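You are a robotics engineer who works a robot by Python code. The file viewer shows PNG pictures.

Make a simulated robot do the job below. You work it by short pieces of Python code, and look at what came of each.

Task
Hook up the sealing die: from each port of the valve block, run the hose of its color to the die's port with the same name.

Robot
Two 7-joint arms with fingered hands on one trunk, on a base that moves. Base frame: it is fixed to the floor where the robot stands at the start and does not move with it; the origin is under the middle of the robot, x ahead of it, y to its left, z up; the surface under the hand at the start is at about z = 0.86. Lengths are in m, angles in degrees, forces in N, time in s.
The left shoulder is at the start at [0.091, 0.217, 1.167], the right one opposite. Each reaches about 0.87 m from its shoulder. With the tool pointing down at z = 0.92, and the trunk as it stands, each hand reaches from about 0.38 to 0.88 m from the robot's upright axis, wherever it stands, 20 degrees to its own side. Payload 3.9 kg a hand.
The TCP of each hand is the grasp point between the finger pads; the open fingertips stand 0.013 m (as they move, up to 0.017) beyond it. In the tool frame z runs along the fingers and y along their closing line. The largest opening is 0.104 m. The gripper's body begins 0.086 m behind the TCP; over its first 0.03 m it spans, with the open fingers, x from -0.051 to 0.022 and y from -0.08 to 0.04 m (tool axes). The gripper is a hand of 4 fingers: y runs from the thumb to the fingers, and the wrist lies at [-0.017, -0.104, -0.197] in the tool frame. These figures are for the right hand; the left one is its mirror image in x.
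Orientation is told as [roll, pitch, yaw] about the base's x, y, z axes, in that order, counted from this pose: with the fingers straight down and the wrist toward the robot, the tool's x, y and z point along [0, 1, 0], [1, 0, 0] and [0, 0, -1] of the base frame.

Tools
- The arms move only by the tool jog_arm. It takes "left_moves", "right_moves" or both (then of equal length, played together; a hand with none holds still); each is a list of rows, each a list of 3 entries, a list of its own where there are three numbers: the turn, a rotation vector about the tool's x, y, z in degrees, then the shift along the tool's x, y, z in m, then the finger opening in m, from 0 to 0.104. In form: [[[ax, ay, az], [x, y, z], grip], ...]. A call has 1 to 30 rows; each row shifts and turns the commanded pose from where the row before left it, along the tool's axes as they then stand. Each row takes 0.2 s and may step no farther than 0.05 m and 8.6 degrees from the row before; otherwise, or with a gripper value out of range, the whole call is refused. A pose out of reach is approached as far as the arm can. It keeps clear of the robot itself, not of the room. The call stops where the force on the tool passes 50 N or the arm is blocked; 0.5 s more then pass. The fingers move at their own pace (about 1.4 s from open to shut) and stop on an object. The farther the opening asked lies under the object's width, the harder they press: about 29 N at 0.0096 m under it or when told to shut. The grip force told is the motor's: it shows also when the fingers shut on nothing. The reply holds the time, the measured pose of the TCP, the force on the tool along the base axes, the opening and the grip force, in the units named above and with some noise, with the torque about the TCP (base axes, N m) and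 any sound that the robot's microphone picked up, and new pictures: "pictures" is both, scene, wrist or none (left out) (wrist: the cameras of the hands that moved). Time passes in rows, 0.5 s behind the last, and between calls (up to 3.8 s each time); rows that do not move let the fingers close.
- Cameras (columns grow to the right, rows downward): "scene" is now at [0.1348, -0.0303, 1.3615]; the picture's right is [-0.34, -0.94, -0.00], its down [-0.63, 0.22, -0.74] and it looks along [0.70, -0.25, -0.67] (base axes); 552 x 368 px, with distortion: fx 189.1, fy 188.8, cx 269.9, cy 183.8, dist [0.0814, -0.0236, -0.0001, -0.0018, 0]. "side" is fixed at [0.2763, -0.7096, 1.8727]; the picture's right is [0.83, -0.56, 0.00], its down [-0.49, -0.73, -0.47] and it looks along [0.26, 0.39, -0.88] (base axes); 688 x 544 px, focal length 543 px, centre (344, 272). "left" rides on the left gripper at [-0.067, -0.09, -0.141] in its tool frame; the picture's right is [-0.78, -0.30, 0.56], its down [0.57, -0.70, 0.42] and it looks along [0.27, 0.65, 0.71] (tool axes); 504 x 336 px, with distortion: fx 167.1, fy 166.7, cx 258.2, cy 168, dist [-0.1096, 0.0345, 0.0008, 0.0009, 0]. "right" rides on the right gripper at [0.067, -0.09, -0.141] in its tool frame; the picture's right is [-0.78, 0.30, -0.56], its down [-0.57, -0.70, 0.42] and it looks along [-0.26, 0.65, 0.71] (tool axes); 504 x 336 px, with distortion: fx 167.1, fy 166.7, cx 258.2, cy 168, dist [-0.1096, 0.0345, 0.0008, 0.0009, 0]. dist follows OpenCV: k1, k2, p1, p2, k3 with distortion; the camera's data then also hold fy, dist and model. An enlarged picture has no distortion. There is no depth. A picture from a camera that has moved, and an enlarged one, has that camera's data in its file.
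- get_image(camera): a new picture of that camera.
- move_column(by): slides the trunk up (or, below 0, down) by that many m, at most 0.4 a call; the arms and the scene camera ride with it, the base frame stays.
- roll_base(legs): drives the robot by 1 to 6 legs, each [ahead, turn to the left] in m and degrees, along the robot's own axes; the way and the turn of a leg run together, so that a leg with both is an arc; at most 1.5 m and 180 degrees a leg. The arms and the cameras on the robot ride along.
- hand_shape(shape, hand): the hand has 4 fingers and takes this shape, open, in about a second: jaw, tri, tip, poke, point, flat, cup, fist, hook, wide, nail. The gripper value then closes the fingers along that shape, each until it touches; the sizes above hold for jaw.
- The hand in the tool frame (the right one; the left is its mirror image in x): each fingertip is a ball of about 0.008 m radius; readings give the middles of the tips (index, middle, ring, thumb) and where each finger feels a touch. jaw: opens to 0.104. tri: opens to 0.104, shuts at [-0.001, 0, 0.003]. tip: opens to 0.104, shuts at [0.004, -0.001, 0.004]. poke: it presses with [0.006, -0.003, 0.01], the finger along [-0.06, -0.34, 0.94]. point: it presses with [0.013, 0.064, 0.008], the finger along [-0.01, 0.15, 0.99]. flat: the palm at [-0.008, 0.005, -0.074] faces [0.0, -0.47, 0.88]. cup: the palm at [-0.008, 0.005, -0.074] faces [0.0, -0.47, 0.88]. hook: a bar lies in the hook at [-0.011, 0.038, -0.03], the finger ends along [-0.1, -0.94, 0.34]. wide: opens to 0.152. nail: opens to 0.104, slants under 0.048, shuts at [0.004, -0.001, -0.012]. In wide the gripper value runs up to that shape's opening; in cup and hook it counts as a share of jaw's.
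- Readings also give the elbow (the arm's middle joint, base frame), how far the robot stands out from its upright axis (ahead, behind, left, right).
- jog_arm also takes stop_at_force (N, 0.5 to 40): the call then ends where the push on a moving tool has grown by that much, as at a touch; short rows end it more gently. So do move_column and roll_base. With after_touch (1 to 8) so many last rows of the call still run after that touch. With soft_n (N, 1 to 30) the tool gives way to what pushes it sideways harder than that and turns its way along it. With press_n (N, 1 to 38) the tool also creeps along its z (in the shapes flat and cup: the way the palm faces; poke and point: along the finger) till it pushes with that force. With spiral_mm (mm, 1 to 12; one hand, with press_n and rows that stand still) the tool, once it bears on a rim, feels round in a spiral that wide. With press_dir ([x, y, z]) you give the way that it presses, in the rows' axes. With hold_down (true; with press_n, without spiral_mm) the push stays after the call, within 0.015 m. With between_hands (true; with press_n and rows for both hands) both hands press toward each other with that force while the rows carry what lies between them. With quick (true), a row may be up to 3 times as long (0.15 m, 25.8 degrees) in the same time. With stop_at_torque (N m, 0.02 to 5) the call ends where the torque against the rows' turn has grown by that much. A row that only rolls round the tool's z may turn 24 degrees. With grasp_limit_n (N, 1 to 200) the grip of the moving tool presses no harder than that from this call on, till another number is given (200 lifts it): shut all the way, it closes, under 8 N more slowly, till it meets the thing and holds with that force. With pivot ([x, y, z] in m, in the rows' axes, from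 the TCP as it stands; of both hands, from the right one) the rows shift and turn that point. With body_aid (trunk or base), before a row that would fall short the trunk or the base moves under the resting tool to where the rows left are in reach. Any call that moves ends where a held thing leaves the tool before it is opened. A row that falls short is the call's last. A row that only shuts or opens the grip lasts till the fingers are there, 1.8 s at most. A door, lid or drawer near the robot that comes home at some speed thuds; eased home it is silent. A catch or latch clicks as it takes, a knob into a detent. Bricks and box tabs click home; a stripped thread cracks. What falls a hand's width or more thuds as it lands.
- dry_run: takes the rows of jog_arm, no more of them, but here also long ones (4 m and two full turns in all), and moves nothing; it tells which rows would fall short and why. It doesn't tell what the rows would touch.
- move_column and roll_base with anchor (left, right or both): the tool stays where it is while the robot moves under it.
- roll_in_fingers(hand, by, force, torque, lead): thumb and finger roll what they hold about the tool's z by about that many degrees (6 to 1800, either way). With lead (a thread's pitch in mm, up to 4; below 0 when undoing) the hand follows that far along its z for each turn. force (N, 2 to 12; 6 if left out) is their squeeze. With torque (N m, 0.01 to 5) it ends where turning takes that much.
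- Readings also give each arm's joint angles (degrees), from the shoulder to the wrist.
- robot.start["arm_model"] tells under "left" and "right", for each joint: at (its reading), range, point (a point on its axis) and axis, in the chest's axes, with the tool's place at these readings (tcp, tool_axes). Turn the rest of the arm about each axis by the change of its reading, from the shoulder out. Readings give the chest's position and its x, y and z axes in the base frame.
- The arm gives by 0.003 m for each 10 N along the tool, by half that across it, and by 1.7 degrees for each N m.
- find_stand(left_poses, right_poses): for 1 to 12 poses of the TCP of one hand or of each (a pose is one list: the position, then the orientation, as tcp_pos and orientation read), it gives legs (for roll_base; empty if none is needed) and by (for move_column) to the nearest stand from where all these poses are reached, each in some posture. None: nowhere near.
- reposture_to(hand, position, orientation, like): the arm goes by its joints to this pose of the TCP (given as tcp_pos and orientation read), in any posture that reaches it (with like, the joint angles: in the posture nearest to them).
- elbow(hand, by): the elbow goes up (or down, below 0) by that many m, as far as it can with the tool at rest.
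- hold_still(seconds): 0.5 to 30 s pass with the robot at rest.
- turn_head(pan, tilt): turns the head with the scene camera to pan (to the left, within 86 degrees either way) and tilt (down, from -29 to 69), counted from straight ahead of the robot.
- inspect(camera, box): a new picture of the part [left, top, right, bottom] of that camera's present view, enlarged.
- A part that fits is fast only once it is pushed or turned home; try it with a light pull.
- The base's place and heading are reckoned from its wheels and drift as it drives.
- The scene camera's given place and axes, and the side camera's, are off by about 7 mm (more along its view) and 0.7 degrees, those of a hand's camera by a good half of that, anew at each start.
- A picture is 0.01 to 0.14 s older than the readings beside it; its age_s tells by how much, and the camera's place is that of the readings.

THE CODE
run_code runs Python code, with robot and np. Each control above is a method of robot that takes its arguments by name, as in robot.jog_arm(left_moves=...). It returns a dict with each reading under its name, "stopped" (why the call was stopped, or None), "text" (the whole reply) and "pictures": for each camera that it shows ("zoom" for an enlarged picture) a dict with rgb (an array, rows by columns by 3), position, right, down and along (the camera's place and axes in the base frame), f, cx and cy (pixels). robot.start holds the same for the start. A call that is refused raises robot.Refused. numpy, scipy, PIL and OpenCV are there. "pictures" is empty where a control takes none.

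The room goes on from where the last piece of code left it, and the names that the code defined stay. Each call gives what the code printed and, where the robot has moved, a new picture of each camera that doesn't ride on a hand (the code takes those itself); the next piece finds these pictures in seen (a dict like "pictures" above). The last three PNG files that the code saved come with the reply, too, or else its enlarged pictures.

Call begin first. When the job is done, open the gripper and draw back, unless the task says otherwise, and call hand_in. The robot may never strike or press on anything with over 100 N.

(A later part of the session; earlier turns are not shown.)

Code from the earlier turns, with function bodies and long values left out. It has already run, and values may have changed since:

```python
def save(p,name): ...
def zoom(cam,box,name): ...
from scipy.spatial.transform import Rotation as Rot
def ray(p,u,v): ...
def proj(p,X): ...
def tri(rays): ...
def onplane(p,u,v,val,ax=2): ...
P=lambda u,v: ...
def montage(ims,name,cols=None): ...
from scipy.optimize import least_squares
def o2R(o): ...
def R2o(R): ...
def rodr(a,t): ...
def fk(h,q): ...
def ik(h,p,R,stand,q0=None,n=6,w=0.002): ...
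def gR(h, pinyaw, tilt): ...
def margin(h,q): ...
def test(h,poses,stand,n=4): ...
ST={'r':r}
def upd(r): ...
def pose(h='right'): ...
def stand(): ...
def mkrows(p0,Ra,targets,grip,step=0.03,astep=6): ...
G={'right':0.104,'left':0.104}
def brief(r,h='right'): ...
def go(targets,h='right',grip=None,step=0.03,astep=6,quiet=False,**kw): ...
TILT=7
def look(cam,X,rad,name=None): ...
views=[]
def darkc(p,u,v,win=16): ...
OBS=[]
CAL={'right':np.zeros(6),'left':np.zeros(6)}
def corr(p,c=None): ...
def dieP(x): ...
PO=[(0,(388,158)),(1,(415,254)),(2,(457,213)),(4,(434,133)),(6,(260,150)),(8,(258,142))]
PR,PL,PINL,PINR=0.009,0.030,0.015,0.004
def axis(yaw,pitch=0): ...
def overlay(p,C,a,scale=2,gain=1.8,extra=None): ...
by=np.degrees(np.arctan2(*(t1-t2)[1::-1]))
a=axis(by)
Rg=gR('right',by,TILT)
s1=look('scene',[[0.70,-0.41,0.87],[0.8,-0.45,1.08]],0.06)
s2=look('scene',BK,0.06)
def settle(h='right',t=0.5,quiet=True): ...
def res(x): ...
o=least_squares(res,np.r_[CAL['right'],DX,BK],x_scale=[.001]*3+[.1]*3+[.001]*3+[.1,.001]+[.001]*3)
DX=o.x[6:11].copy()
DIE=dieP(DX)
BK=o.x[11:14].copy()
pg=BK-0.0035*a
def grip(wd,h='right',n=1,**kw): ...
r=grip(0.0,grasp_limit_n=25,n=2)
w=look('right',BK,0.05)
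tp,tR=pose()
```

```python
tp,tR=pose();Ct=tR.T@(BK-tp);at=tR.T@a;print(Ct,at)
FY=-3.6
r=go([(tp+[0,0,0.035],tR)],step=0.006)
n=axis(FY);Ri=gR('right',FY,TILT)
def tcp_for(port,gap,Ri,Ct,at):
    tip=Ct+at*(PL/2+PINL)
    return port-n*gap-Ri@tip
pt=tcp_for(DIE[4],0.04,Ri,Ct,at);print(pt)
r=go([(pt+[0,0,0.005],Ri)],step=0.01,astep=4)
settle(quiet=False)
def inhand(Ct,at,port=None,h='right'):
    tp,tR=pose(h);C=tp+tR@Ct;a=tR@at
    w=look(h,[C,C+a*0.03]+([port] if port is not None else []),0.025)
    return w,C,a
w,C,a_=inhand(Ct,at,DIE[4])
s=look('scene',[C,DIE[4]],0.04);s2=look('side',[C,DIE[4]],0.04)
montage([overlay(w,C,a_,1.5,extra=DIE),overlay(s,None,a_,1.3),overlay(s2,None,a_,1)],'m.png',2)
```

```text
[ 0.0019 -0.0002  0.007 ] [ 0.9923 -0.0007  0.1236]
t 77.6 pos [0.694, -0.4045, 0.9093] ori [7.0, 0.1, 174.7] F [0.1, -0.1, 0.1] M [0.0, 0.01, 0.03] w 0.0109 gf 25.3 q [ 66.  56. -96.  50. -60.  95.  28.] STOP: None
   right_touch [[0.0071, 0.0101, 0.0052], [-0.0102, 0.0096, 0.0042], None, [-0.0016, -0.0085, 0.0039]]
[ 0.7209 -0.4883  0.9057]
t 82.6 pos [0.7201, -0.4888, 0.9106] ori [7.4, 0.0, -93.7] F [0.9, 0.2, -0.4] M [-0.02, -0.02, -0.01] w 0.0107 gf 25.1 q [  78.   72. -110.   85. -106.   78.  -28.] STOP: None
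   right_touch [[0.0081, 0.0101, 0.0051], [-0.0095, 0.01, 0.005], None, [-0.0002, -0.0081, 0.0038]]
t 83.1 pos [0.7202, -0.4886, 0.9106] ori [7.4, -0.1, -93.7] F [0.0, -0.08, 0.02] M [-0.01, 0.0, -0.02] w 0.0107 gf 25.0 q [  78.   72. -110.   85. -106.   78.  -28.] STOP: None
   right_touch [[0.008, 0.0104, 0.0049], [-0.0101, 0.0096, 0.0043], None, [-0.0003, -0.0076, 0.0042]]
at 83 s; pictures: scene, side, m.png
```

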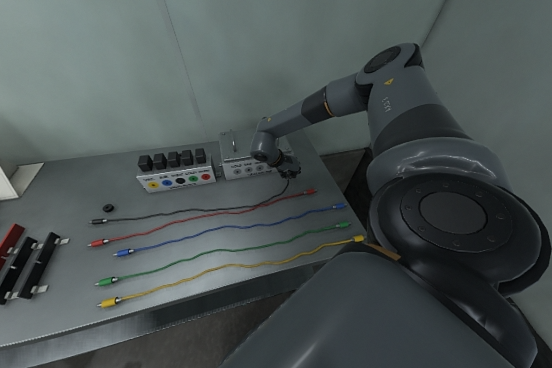

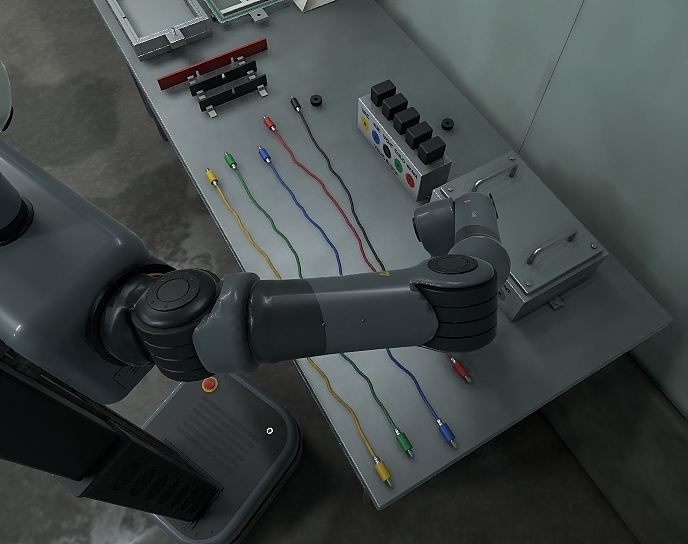

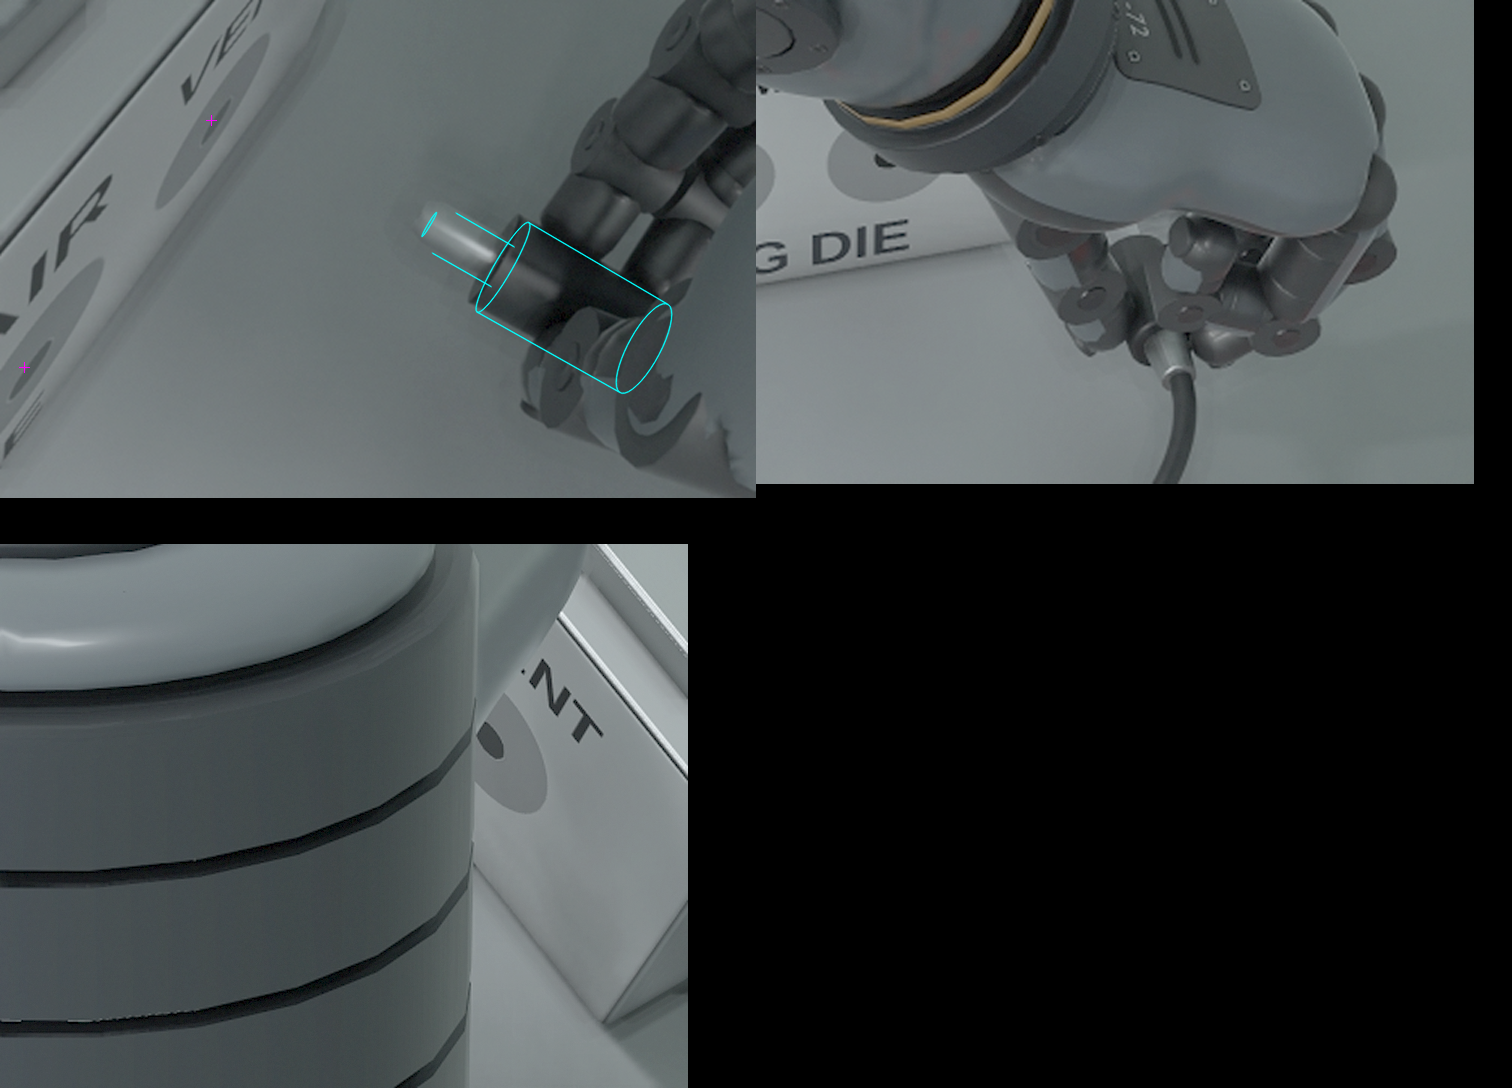

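```python
def touches(h='right',N=8):
    T=[];F=[];P=[];O=[]
    for i in range(N):
        r=upd(robot.hold_still(seconds=0.5));t=r.get(h+'_touch')
        if t and all(t[k] is not None for k in (0,1,3)): T.append([t[k] for k in (0,1,3)]);F.append([r[h+'_fingertips'][k] for k in (0,1,3)])
        P.append(r[h+'_tcp_pos']);O.append(r[h+'_orientation'])
    T=np.array(T);F=np.array(F);print('pos sd',np.std(P,0),np.std(O,0))
    if len(T)==0: print('no three touches',t);return
    print(T.mean(0),T.std(0),F.mean(0),F.std(0),sep='\n')
    d=T.mean(0)-F.mean(0);d/=np.linalg.norm(d,axis=1)[:,None]
    print('axis pts',F.mean(0)+d*0.0136)
touches()
Ct=np.array([0.004,0.0005,0.0065])
tp,tR=pose();C=tp+tR@Ct;a_=tR@at
w=look('right',C+a_*0.01,0.025)
w2=look('right',DIE[4],0.03)
montage([overlay(w,C,a_,2),overlay(w2,None,a_,1.2,extra=DIE)],'m.png',2)
```

```text
pos sd [0.0001 0.0001 0.0003] [0. 0. 0.]
[[ 0.0079  0.0093  0.005 ]
 [-0.0101  0.0099  0.004 ]
 [-0.0006 -0.0079  0.0041]]
[[0.0003 0.0004 0.0004]
 [0.0003 0.0002 0.0004]
 [0.0003 0.0002 0.0004]]
[[ 0.0079  0.0142  0.0039]
 [-0.0117  0.014   0.0046]
 [-0.0006 -0.0126  0.0025]]
[[0.     0.     0.    ]
 [0.     0.     0.    ]
 [0.0003 0.     0.0004]]
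axis pts [[ 0.0079  0.0009  0.0069]
 [-0.0068  0.0015  0.0026]
 [-0.0006  0.0003  0.0068]]
at 87 s; pictures: scene, side
```

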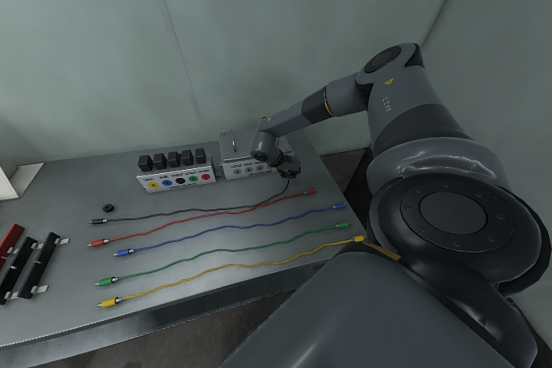

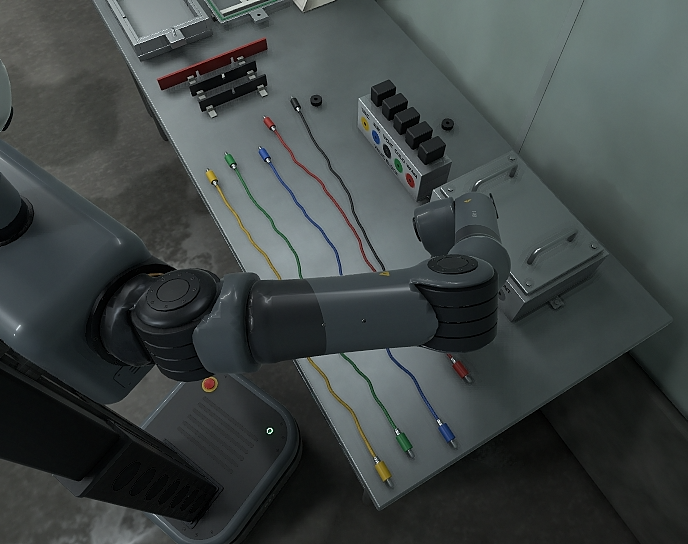

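View /workdir/runs/start0/m.png

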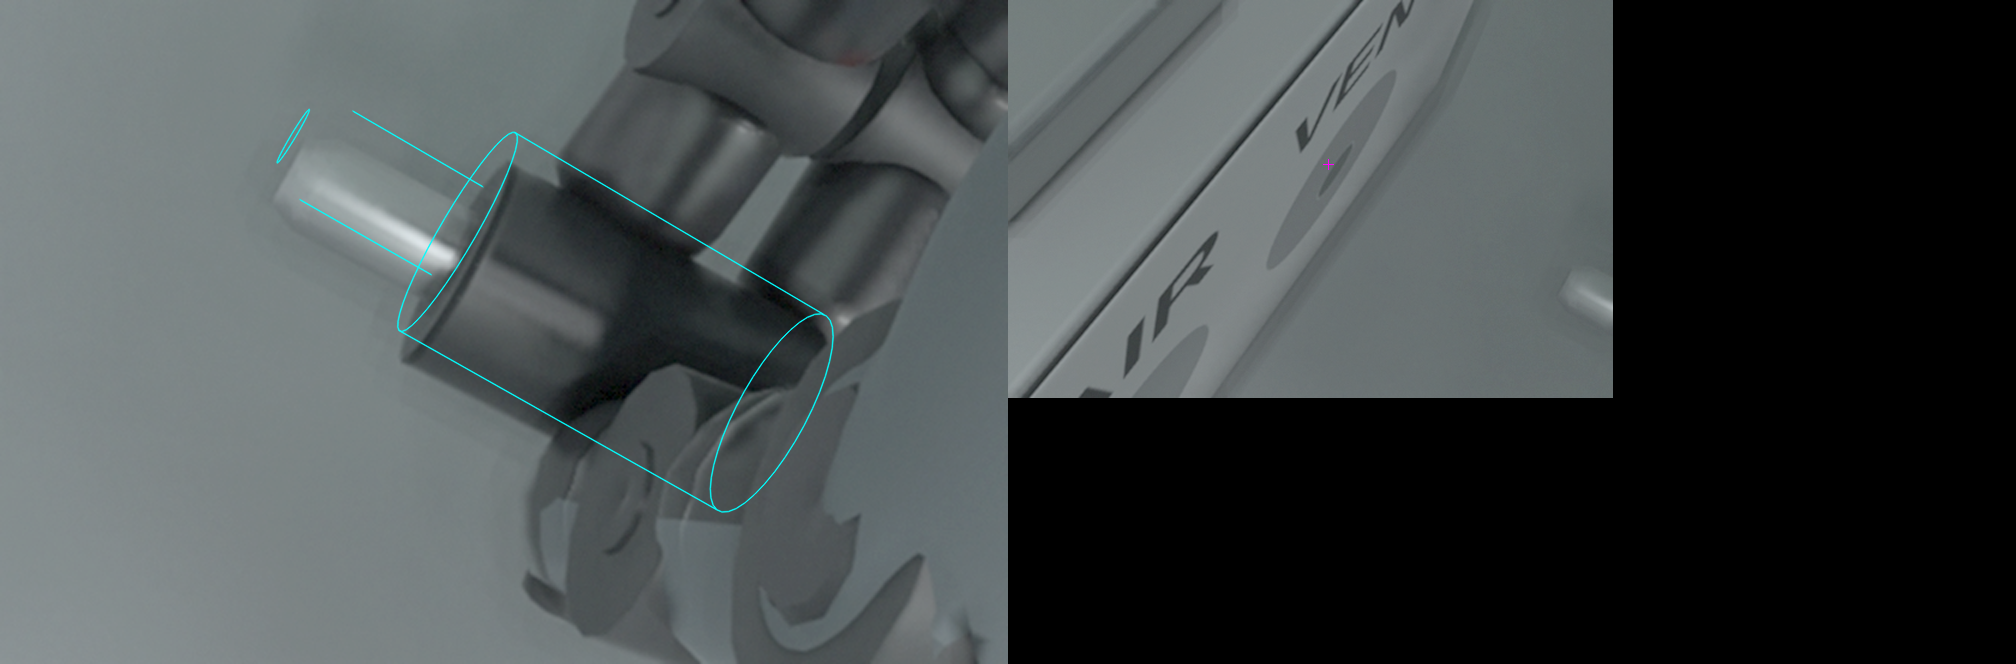

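```python
for i in range(4):
    r=robot.get_image(camera='right');p=r['pictures']['right']
    if i==0: print(r.keys())
    r2=upd(robot.hold_still(seconds=0.5));tp,tR=pose()
    print(p['position'],p['along'],tp,r2['right_orientation'],tR.T@(p['position']-tp),tR.T@p['along'],r2['right_joint angles'],r2['chest position'])
for i in range(3):
    r2=upd(robot.jog_arm(right_moves=[[[0,0,0],[0,0,0],0.0]],pictures='wrist'));tp,tR=pose();p=r2['pictures']['right']
    print(p['position'],p['along'],tp,r2['right_orientation'],tR.T@(p['position']-tp),tR.T@p['along'],r2['right_joint angles'],r2['chest position'])
print(w['position'],w['tp'],w['tR'].T@(w['position']-w['tp']),w['tR'].T@w['along'])
```

```text
dict_keys(['stopped', 'text', 'taken', 'pictures'])
[ 0.7744 -0.4026  1.0595] [-0.213  -0.6364 -0.7413] [ 0.7206 -0.4887  0.9119] [7.4, -0.1, -93.7] [ 0.0668 -0.0891 -0.1403] [-0.2657  0.6475  0.7142] [78.3, 71.9, -110.2, 84.8, -106.4, 78.3, -28.0] [0.1036, -0.2511, 1.2992]
[ 0.7744 -0.4026  1.0596] [-0.213  -0.6364 -0.7413] [ 0.7206 -0.4888  0.9119] [7.4, -0.1, -93.7] [ 0.0668 -0.0892 -0.1404] [-0.2657  0.6475  0.7142] [78.3, 71.9, -110.2, 84.8, -106.4, 78.3, -28.0] [0.1036, -0.2511, 1.2992]
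[ 0.7744 -0.4026  1.0595] [-0.213  -0.6364 -0.7413] [ 0.7206 -0.4887  0.9119] [7.4, -0.1, -93.7] [ 0.0668 -0.0891 -0.1403] [-0.2657  0.6475  0.7142] [78.3, 71.9, -110.2, 84.8, -106.4, 78.3, -28.0] [0.1036, -0.2511, 1.2992]
[ 0.7744 -0.4026  1.0595] [-0.213  -0.6364 -0.7413] [ 0.7206 -0.4887  0.9119] [7.4, -0.1, -93.7] [ 0.0668 -0.0891 -0.1403] [-0.2657  0.6475  0.7142] [78.3, 71.9, -110.2, 84.8, -106.4, 78.3, -28.0] [0.1036, -0.2511, 1.2992]
[ 0.7744 -0.4026  1.0595] [-0.213  -0.6364 -0.7413] [ 0.7206 -0.4887  0.9119] [7.4, -0.1, -93.7] [ 0.0668 -0.0891 -0.1403] [-0.2657  0.6475  0.7142] [78.3, 71.9, -110.2, 84.8, -106.4, 78.3, -28.0] [0.1036, -0.2511, 1.2992]
[ 0.7744 -0.4026  1.0595] [-0.213  -0.6365 -0.7413] [ 0.7206 -0.4888  0.9119] [7.4, -0.1, -93.7] [ 0.0668 -0.0892 -0.1403] [-0.2657  0.6476  0.7142] [78.3, 71.9, -110.2, 84.8, -106.4, 78.3, -28.0] [0.1036, -0.2511, 1.2992]
[ 0.7744 -0.4026  1.0595] [-0.213  -0.6364 -0.7413] [ 0.7206 -0.4888  0.9119] [7.4, -0.1, -93.7] [ 0.0668 -0.0892 -0.1403] [-0.2657  0.6475  0.7142] [78.3, 71.9, -110.2, 84.8, -106.4, 78.3, -28.0] [0.1036, -0.2511, 1.2992]
[ 0.7744 -0.4026  1.0595] [ 0.7206 -0.4887  0.9119] [ 0.0668 -0.0891 -0.1403] [-0.2657  0.6475  0.7142]
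at 90 s; pictures: scene, side
```

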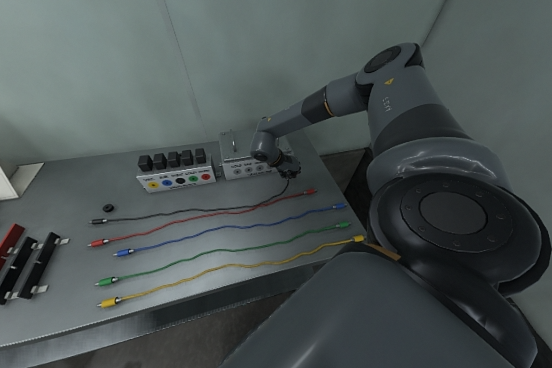

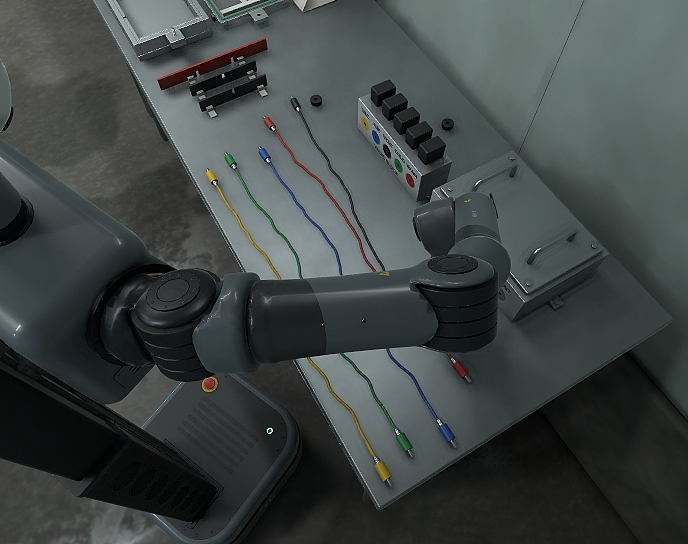

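```python
tp,tR=pose();p=robot.get_image(camera='right')['pictures']['right']
CT={'right':(tR.T@(p['position']-tp),tR.T@np.stack([p['right'],p['down'],p['along']],1))}
def toolcam(p,h='right'):
    q=dict(p);q['position']=CT[h][0];q['right'],q['down'],q['along']=CT[h][1].T;return q
wt=corr(toolcam(w))
for nm,uv in [('tip',(288,172)),('shoulder',(458.5,261.5)),('mid',((690+578)/2,(258+448)/2))]:
    for yy in (0.0007,-0.0003): print(nm,onplane(wt,(uv[0]+.5)/2-.5,(uv[1]+.5)/2-.5,yy,ax=1))
s1=onplane(wt,257,81.5,0.0007,ax=1);print(w['f'],np.linalg.norm(np.array([514,163])-[403,360])/2, 2*PR/((np.array([0.018,0.0007,0.008])-wt['position'])@wt['along'])*w['f'])
print('hole ray',onplane(corr(w2),(1335-1008)/1.2,170/1.2,DIE[4][2]),DIE[4])
```

```text
tip [0.0315 0.0007 0.0156]
tip [ 0.0319 -0.0003  0.014 ]
shoulder [0.0163 0.0007 0.0126]
shoulder [ 0.0168 -0.0003  0.011 ]
mid [0.0003 0.0007 0.0093]
mid [ 0.001  -0.0003  0.0077]
1133.3 113.05971873306602 113.11946068638484
hole ray [ 0.7922 -0.4923  0.899 ] [ 0.7935 -0.4926  0.899 ]
at 90 s; pictures: none, as the robot has not moved
```

```python
v=toolcam(views[-1]);ft=np.array([[0.0094,0.0251,0.0038],[-0.01,0.0248,0.0038],[-0.0002,-0.0265,0.0017]])
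def circ(q,X,r=0.008):
    d=X-q['position'];d/=np.linalg.norm(d);e1=np.cross(d,[1,0,0]);e1/=np.linalg.norm(e1);e2=np.cross(d,e1);th=np.linspace(0,2*np.pi,24)[:,None]
    return X+r*(np.cos(th)*e1+np.sin(th)*e2)
i1=overlay(v,None,None,2.5,gain=2.2,extra=np.vstack([ft]+[circ(v,X) for X in ft]))[100:750,400:1100]
ft2=np.array([[0.0079,0.0142,0.0039],[-0.0117,0.014,0.0046],[-0.0006,-0.0126,0.0025]])
v2=toolcam(w);i2=overlay(v2,None,None,2,gain=2.2,extra=np.vstack([ft2]+[circ(v2,X) for X in ft2]))[:,250:]
montage([i1,i2],'m.png')
vv=views[-1];Rc=np.stack([vv['right'],vv['down'],vv['along']],1);tRv=Rc@CT['right'][1].T;print(vv['position']-tRv@CT['right'][0],vv['tp'])
```

```text
[ 0.6926 -0.4042  0.8746] [ 0.6932 -0.4052  0.8739]
at 90 s; pictures: m.png
```

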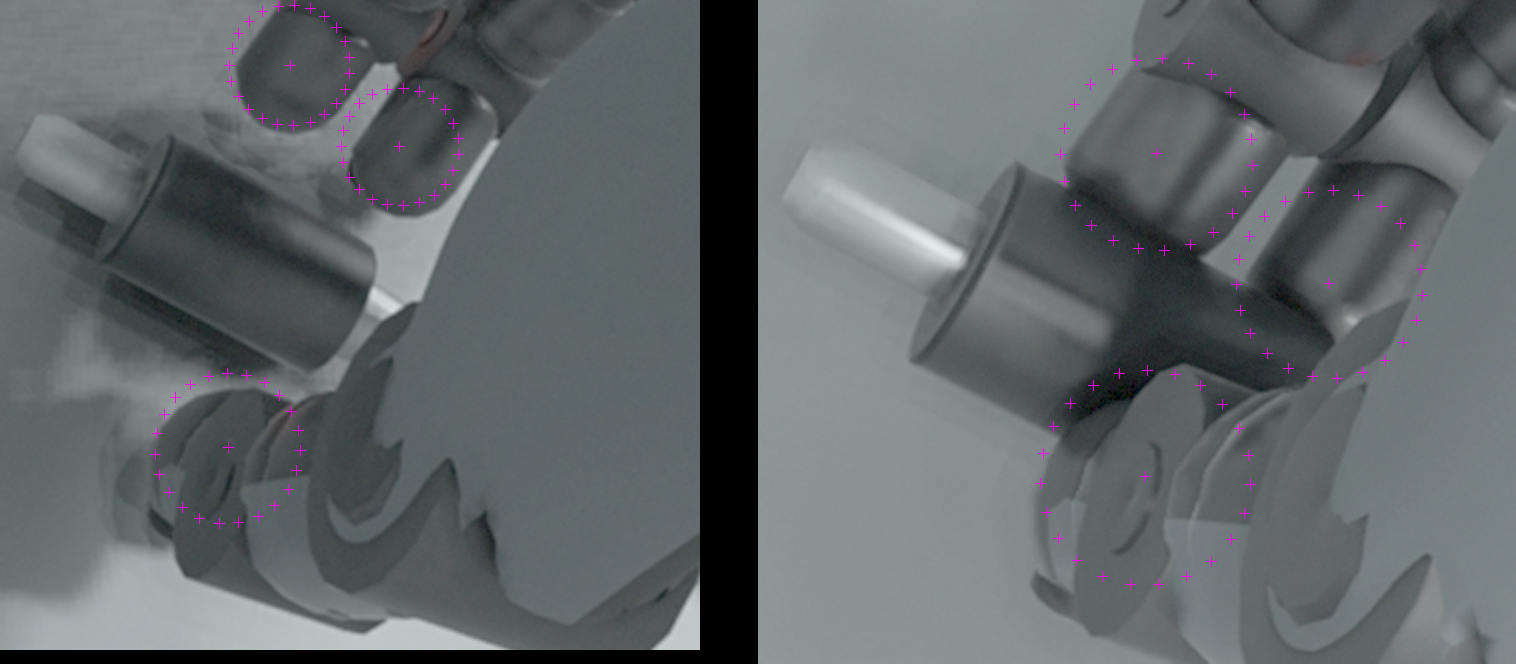

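```python
def goto_fine(pt,R,h='right',tol=0.0004,N=3,step=0.01):
    for i in range(N):
        go([(pt,R)],h=h,step=step,astep=4,quiet=True)
        r=settle(h,1.5);tp,tR=pose(h)
        e=pt-tp;ea=np.degrees(Rot.from_matrix(R@tR.T).as_rotvec())
        if np.linalg.norm(e)<tol and np.linalg.norm(ea)<0.4: break
    print('fine',i,'err',e,ea);brief(r,h)
TIP=np.array([0.032,0.0003,0.0115])
Ri=gR('right',FY,8.5)
port=DIE[4]+[-0.0005,0,0]
def tipgap(port,h='right'):
    tp,tR=pose(h);d=tp+tR@TIP-port;l=np.array([-n[1],n[0],0]);return np.array([d@n,d@l,d[2]])
goto_fine(port-0.008*n-Ri@TIP,Ri)
print(tipgap(port))
def push(dist,F,step=0.001,h='right',**kw):
    tp,tR=pose(h);r=go([(tp+n*dist,tR)],h=h,step=step,stop_at_force=F,**kw);print('depth,lat,z',tipgap(port,h));return r
r=push(0.016,5)
```

```text
fine 2 err [ 0.001  -0.0009 -0.0001] [-0.1122 -0.1934 -0.1002]
t 96.8 pos [0.7507, -0.4888, 0.9057] ori [8.3, 0.1, -93.5] F [0.19, 0.14, -0.14] M [-0.03, -0.01, 0.02] w 0.0103 gf 25.5 q [  77.   68. -109.   77. -106.   77.  -31.] STOP: None
   right_touch [[0.0084, 0.0094, 0.0046], [-0.01, 0.0091, 0.0044], None, [-0.001, -0.0078, 0.0043]]
[-0.0091  0.0009 -0.    ]
t 100.6 pos [0.7624, -0.4904, 0.9069] ori [8.9, 0.0, -93.4] F [-1.2, -0.6, 1.2] M [-0.03, -0.05, -0.03] w 0.0098 gf 24.8 q [  77.   67. -109.   74. -106.   76.  -33.] STOP: stopped in row 16 (right hand): the force on the tool changed by as much as was asked; the commanded pose now lies on the row's line, as far along as the tool got
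   right_touch [[0.0073, 0.0087, 0.0049], [-0.0107, 0.0082, 0.0043], None, [0.0, -0.0084, 0.0046]]
depth,lat,z [0.0027 0.0001 0.0015]
at 101 s; pictures: scene, side
```

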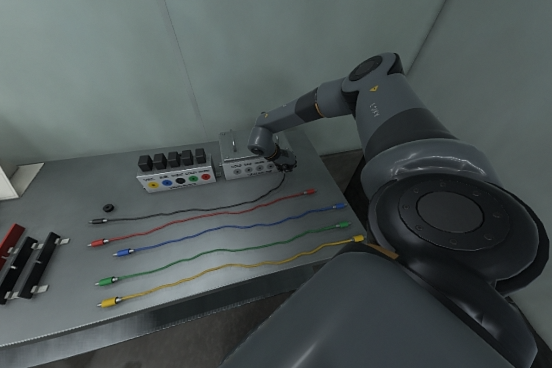

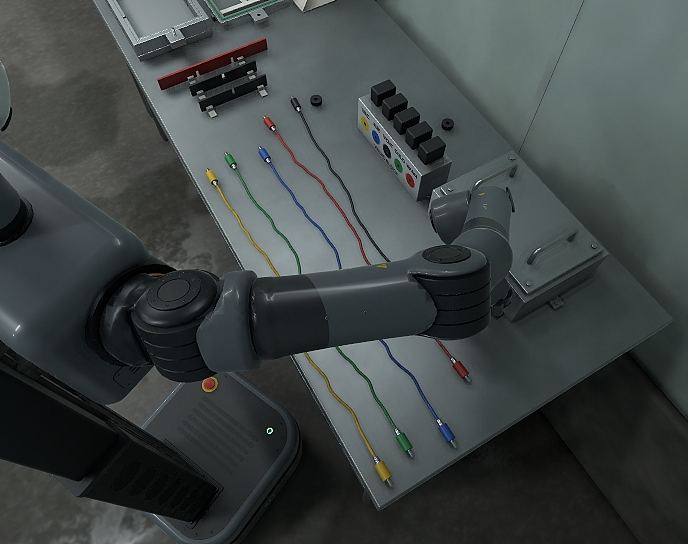

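```python
r=settle(t=1.5,quiet=False);print(tipgap(port))
tp,tR=pose()
w=look('right',tp+tR@np.array([0.018,0,0.01]),0.03)
s2=look('side',port-0.01*n,0.04)
s=look('scene',port-0.02*n,0.05)
montage([overlay(w,None,None,1.4,extra=[port,tp+tR@TIP]),overlay(s2,None,None,1),overlay(s,None,None,1.2)],'m.png',2)
```

```text
t 102.1 pos [0.7624, -0.4904, 0.9067] ori [8.9, 0.0, -93.4] F [-1.54, -0.33, 1.64] M [-0.02, -0.04, -0.02] w 0.0099 gf 24.8 q [  77.   67. -109.   74. -106.   76.  -33.] STOP: None
   right_touch [[0.0084, 0.0087, 0.005], [-0.0096, 0.0077, 0.0039], None, [-0.0007, -0.0089, 0.0036]]
[0.0027 0.0001 0.0013]
at 102 s; pictures: scene, side, m.png
```

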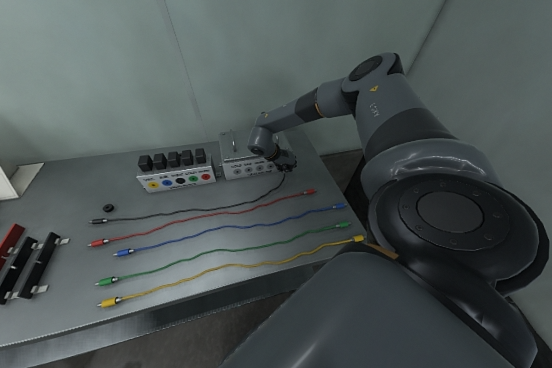

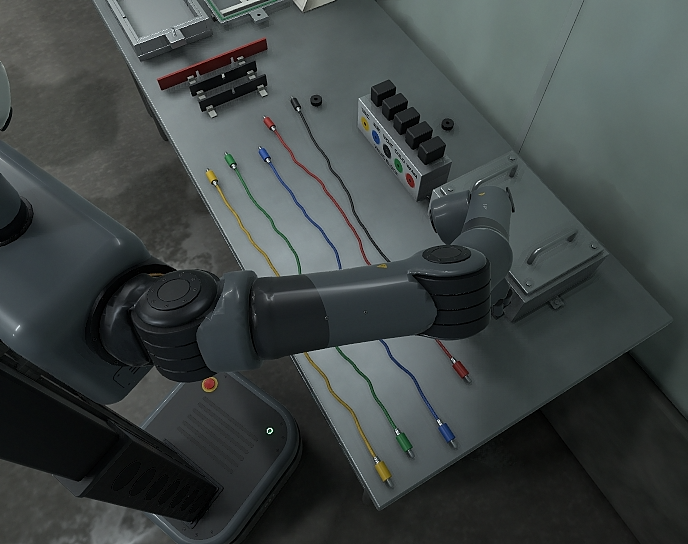

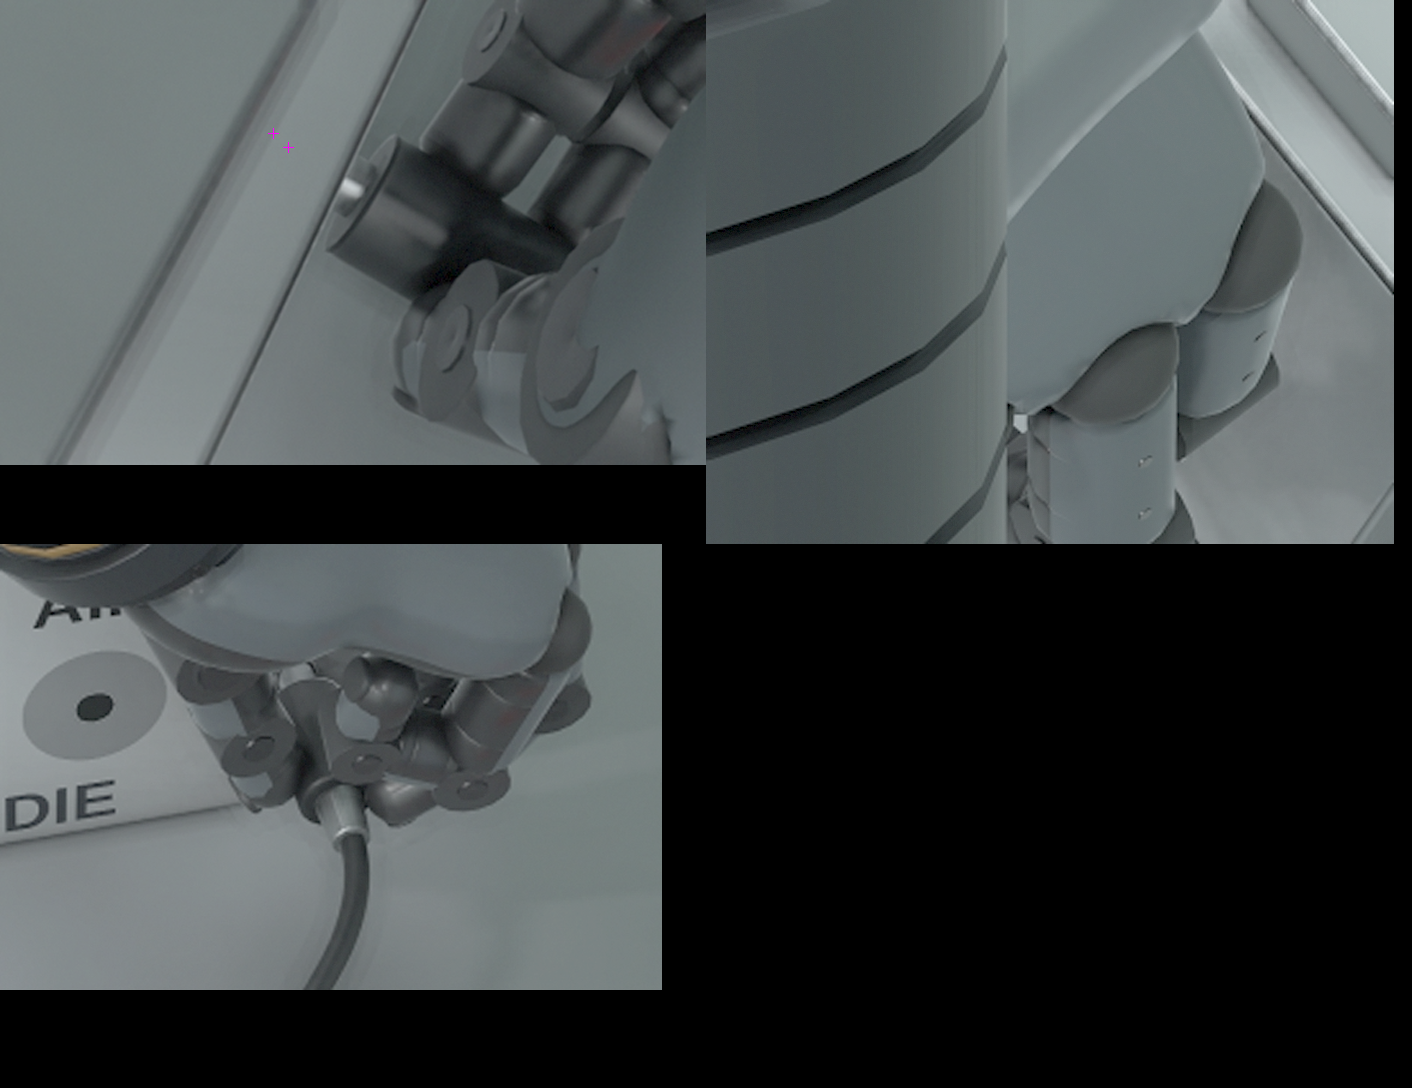

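```python
def leftpose(cam,psi,tilt):
    R=o2R([0,-tilt,psi]);return np.array(cam)-R@np.array([-0.067,-0.09,-0.141]),R
pl,Rl=leftpose([0.56,-0.21,1.03],-25,25);print(pl,R2o(Rl))
ql=np.array(ST['r']['left_joint angles'])
o=ik('left',pl,Rl,stand(),q0=ql,n=3)
for x in o: print(x[1],x[2].round(),fk('left',x[2])[2][3])
p0,Rl0=pose('left');print(p0)
rows=mkrows(p0,Rl0,[([0.55,0.0,1.15],Rl),(pl+[0,0,0.08],Rl),(pl,Rl)],0.02)
print(len(rows),robot.dry_run(left_moves=rows)['text'])
```

```text
[ 0.7162 -0.2089  0.9402] [  0. -25. -25.]
1.13601035198185e-06 [ 44.  19. -70.  82.   1. -29.  54.] [ 0.2921  0.2614 -0.1935]
2.5293875551752153e-05 [ 48.  21. -75.  81.  -2. -27.  63.] [ 0.3061  0.2672 -0.1766]
3.294563557065612e-05 [ 50.  22. -78.  81.  -3. -27.  68.] [ 0.3126  0.2691 -0.168 ]
[0.37   0.2315 1.3351]
25 left hand would fall short: row 3, 4, 5, 6, 7, 8, 18, 19, 20, 21, 22, 23, 24, 25 (row 3: joint 2, 4 at its end (1 is at the shoulder); short by 0.02 m and 4.0 degrees; another posture of the arm reaches the last pose; with body_aid the robot looks for a place from which the rows are in reach)
left fingertips at the last pose, as now bent (base frame): [[0.762, -0.243, 0.962], [0.773, -0.222, 0.961], [0.782, -0.2, 0.965], [0.669, -0.186, 0.913]]
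at 102 s; pictures: scene, side
```

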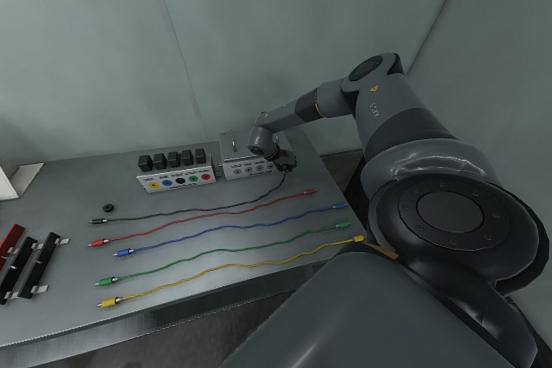

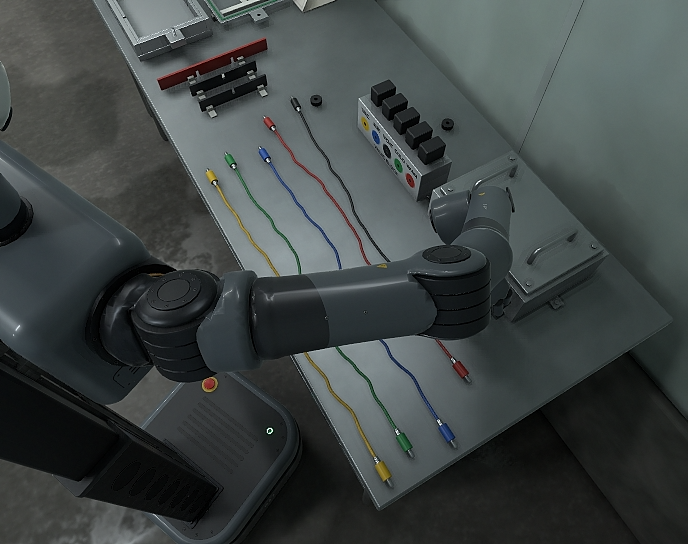

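```python
tp,tR=pose();r=go([(tp-0.007*n,tR)],step=0.002)
r=grip(0.01,h='left')
pm=[0.66,-0.02,1.12]
o=ik('left',pm,Rl,stand(),q0=np.array([44,19,-70,82,1,-29,54.]),n=1);print(o)
r=upd(robot.reposture_to(hand='left',position=pm,orientation=list(map(float,R2o(Rl))),like=list(map(float,o[0][2]))));brief(r,'left')
settle('left',1)
rows=mkrows(*pose('left'),[(pl+[0,0,0.08],Rl),(pl,Rl)],0.01)
print(len(rows),robot.dry_run(left_moves=rows)['text'])
```

```text
t 103.2 pos [0.7578, -0.4884, 0.9063] ori [8.8, 0.0, -93.4] F [-0.3, -0.3, -0.2] M [-0.03, -0.02, -0.01] w 0.0099 gf 24.6 q [  77.   68. -109.   76. -106.   77.  -32.] STOP: None
   right_touch [[0.0078, 0.0089, 0.0052], [-0.0099, 0.0093, 0.0043], None, [-0.0006, -0.0089, 0.0035]]
t 105.5 pos [0.3708, 0.2317, 1.3337] ori [-0.3, 0.1, 40.3] F [-0.03, 0.0, 0.02] M [-0.01, 0.01, -0.01] w 0.0083 gf 0.1 q [ 79. 131. -47. 139. 103. -76.  56.] STOP: None
   right_touch [[0.0079, 0.0085, 0.0059], [-0.0101, 0.0092, 0.0037], None, [-0.0004, -0.0086, 0.004]]
[(np.float64(1.4635265475393244e-07), np.float64(4.438879215375043e-06), array([ 35.3869,  46.9733, -37.9095, 118.3433,  44.5822, -46.8758,  19.2082]))]
t 108.6 pos [0.6601, -0.0195, 1.1197] ori [0.1, -24.9, -24.9] F [0.1, 0.6, 0.2] M [0.0, -0.01, 0.02] w 0.0103 gf 0.1 q [ 35.  46. -38. 118.  44. -47.  19.] STOP: None
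   right_touch [[0.0079, 0.0076, 0.0049], [-0.0104, 0.008, 0.0038], None, [-0.0003, -0.0096, 0.005]]
11 every row is in reach
left fingertips at the last pose, as now bent (base frame): [[0.725, -0.223, 0.942], [0.733, -0.206, 0.942], [0.741, -0.188, 0.946], [0.706, -0.205, 0.932]]
at 110 s; pictures: scene, side
```

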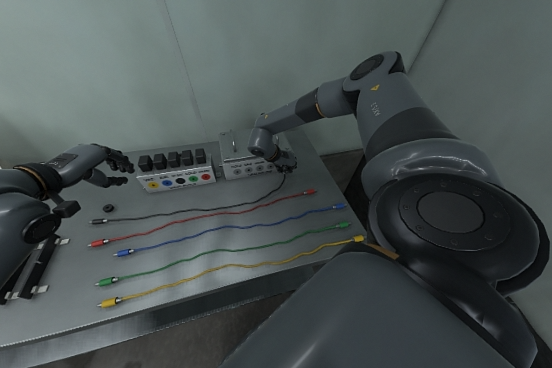

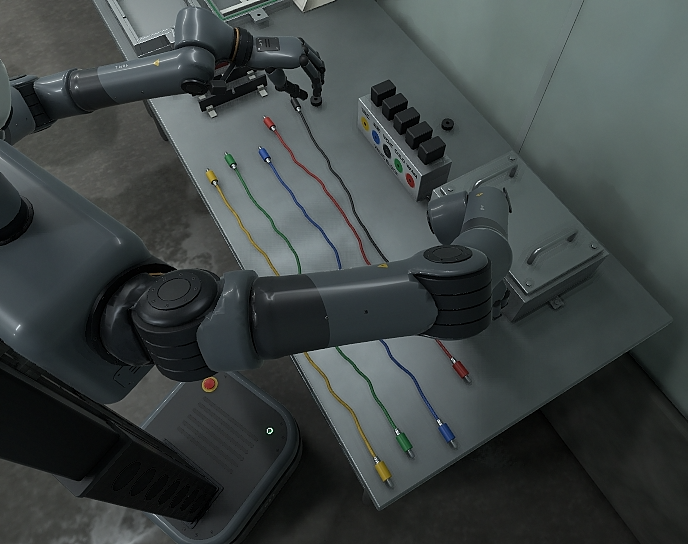

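```python
def brief(r,h='right'):
    print('t',r['time_s'],'pos',r[h+'_tcp_pos'],'ori',r[h+'_orientation'],'F',r.get(h+'_mean force',r[h+'_ft_force']),'M',r[h+'_moment'],'w',r[h+'_width'],'gf',r[h+'_grip_force'],'q',np.round(r[h+'_joint angles']),'STOP:',(r['stopped'] or '')[:70], 'touch' ,[t is not None for t in r.get(h+'_touch',[])])
    for k in r:
        if 'sound' in k or 'heard' in k or 'micro' in k: print('  ',k,r[k])
r=go([(pl+[0,0,0.08],Rl),(pl,Rl)],h='left',step=0.02)
settle(t=2,quiet=False)
tp,tR=pose()
l=look('left',port-0.012*n,0.03)
w=look('right',tp+tR@np.array([0.018,0,0.01]),0.03)
montage([overlay(l,None,None,1.5,extra=[port,tp+tR@TIP]),overlay(w,None,None,1.5,extra=[port,tp+tR@TIP]),l['full']['rgb']],'m.png',2)
print(tipgap(port))
```

```text
t 113.1 pos [0.7161, -0.2083, 0.9415] ori [0.2, -24.9, -24.9] F [1.2, -0.1, -0.4] M [-0.01, -0.04, -0.04] w 0.0103 gf 0.0 q [ 33.   9. -56.  82.   6. -33.  30.] STOP:  touch []
t 115.1 pos [0.7578, -0.4888, 0.9064] ori [8.8, 0.0, -93.4] F [-0.01, -0.04, -0.34] M [-0.01, -0.02, -0.02] w 0.0095 gf 25.3 q [  77.   68. -109.   76. -106.   76.  -32.] STOP:  touch [True, True, False, True]
[-0.002   0.0014  0.001 ]
at 115 s; pictures: scene, side, m.png
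```

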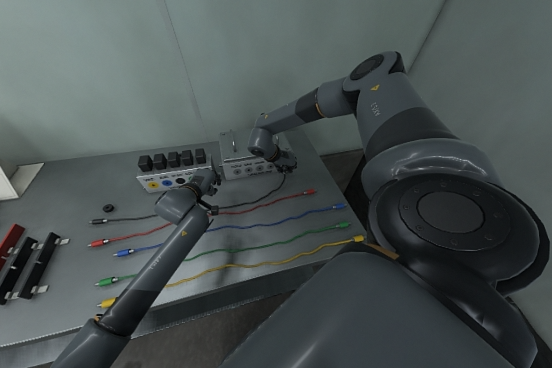

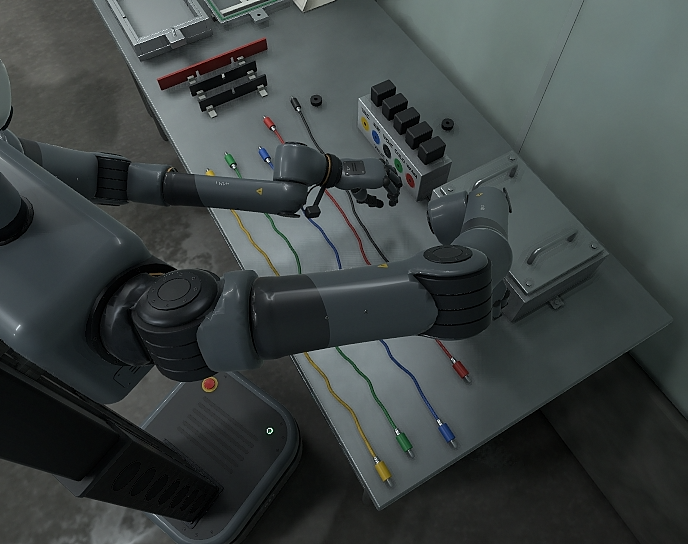

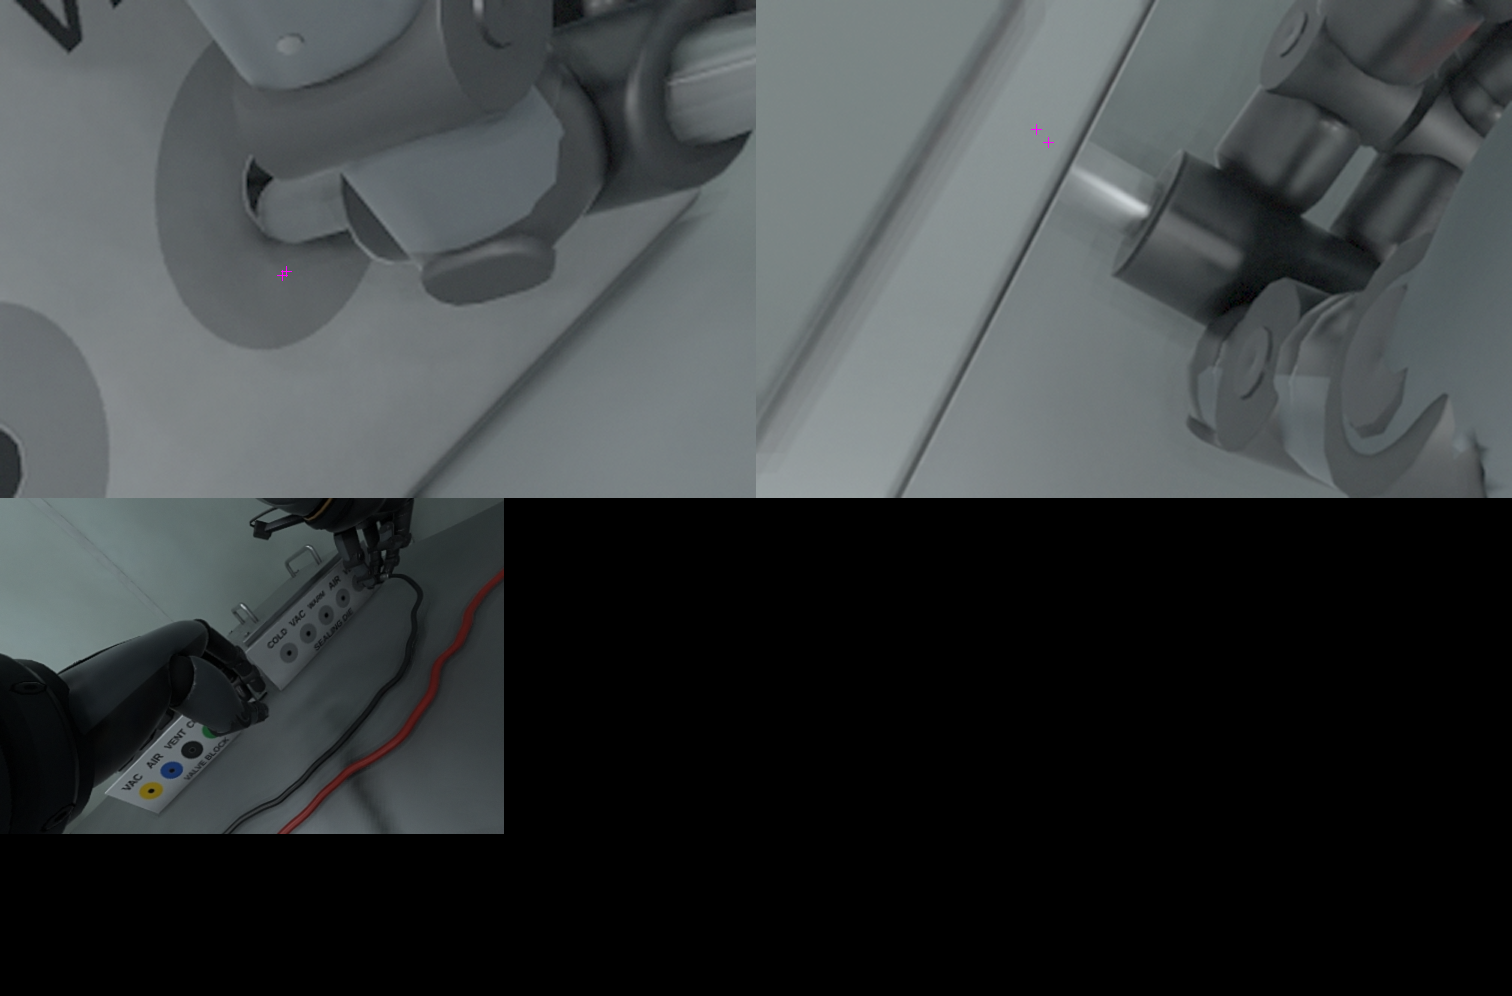

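```python
def recenter(p,X,uv):
    # rotate camera so that X projects to uv
    o,d=ray(p,*uv);t=X-o;t/=np.linalg.norm(t);ax=np.cross(d,t);R=Rot.from_rotvec(ax).as_matrix();q=dict(p)
    for k in ('right','down','along'): q[k]=R@p[k]
    q['cam']=None;return q
lq=recenter(l,port,(262/1.5,192/1.5))
wq=corr(w)
def ontool(p,uv,yy=0.0005):
    tp,tR=pose();o,d=ray(p,*uv);o=tR.T@(o-tp);d=tR.T@d;return o+d*(yy-o[1])/d[1]
print(ontool(lq,(270/1.5,212/1.5)),ontool(lq,(672/1.5,99/1.5)))
print(ontool(wq,((1148-756)/1.5,213/1.5)))
Cc=np.array([0.002,0.0005,0.0072])
ims=[]
for pit in (8.5,):
    aa=np.array([np.cos(np.radians(pit)),0,np.sin(np.radians(pit))])
    ims+=[overlay(lq,tp+tR@Cc,tR@aa,1.5,extra=DIE),overlay(w,tp+tR@Cc,tR@aa,1.5)]
montage(ims,'m.png',2)
```

```text
[0.0325 0.0005 0.0145] [-0.0102  0.0005  0.008 ]
[0.016  0.0005 0.0126]
at 115 s; pictures: m.png
```

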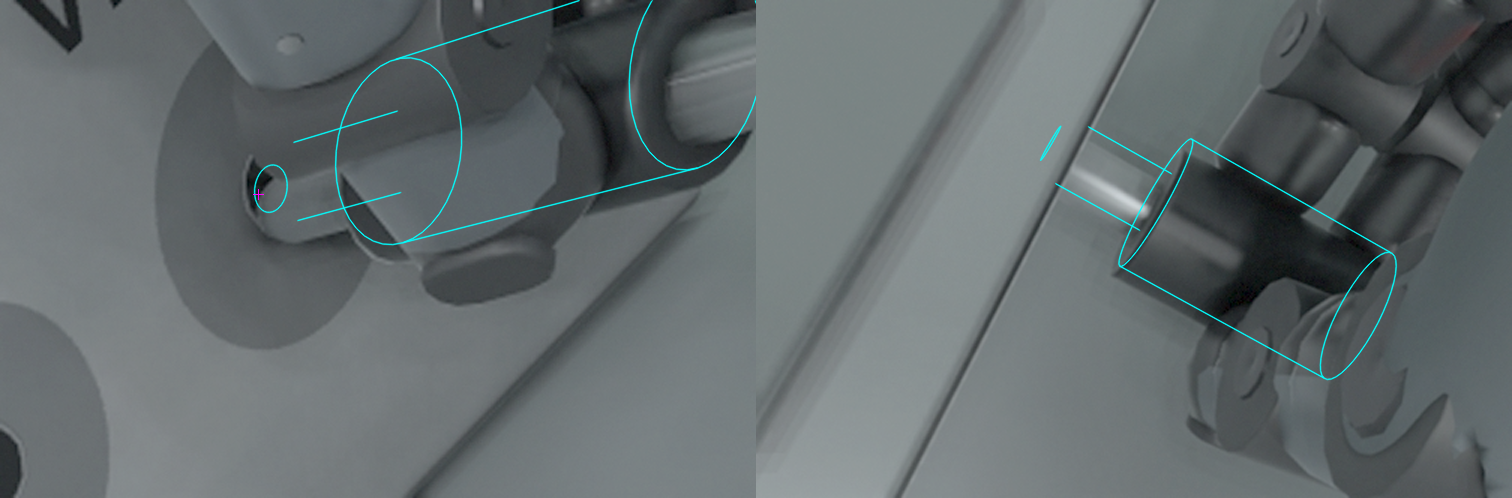

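```python
TIP=np.array([0.032,0.0005,0.0147])
tp,tR=pose();g=tipgap(port);lat=np.array([-n[1],n[0],0])
r=go([(tp-g[1]*lat-[0,0,g[2]],tR)]);settle(t=0.8);print(tipgap(port))
r=push(0.012,6)
l=look('left',port-0.012*n,0.03)
montage([overlay(l,None,None,1.5)],'m.png')
```

```text
t 115.7 pos [0.7578, -0.4905, 0.9085] ori [8.8, 0.0, -93.4] F [-0.1, 0.1, -0.1] M [-0.03, -0.04, 0.0] w 0.0095 gf 25.1 q [  77.   68. -109.   76. -106.   76.  -32.] STOP:  touch [True, True, False, True]
[-0.0013 -0.0004 -0.0002]
t 119.6 pos [0.7666, -0.4924, 0.9088] ori [8.6, 0.0, -93.7] F [-3.9, 0.2, -0.4] M [0.02, 0.04, 0.02] w 0.0095 gf 24.8 q [  77.   67. -109.   73. -105.   76.  -34.] STOP:  touch [True, True, False, True]
depth,lat,z [ 0.0075 -0.002   0.0001]
at 120 s; pictures: scene, side, m.png
```

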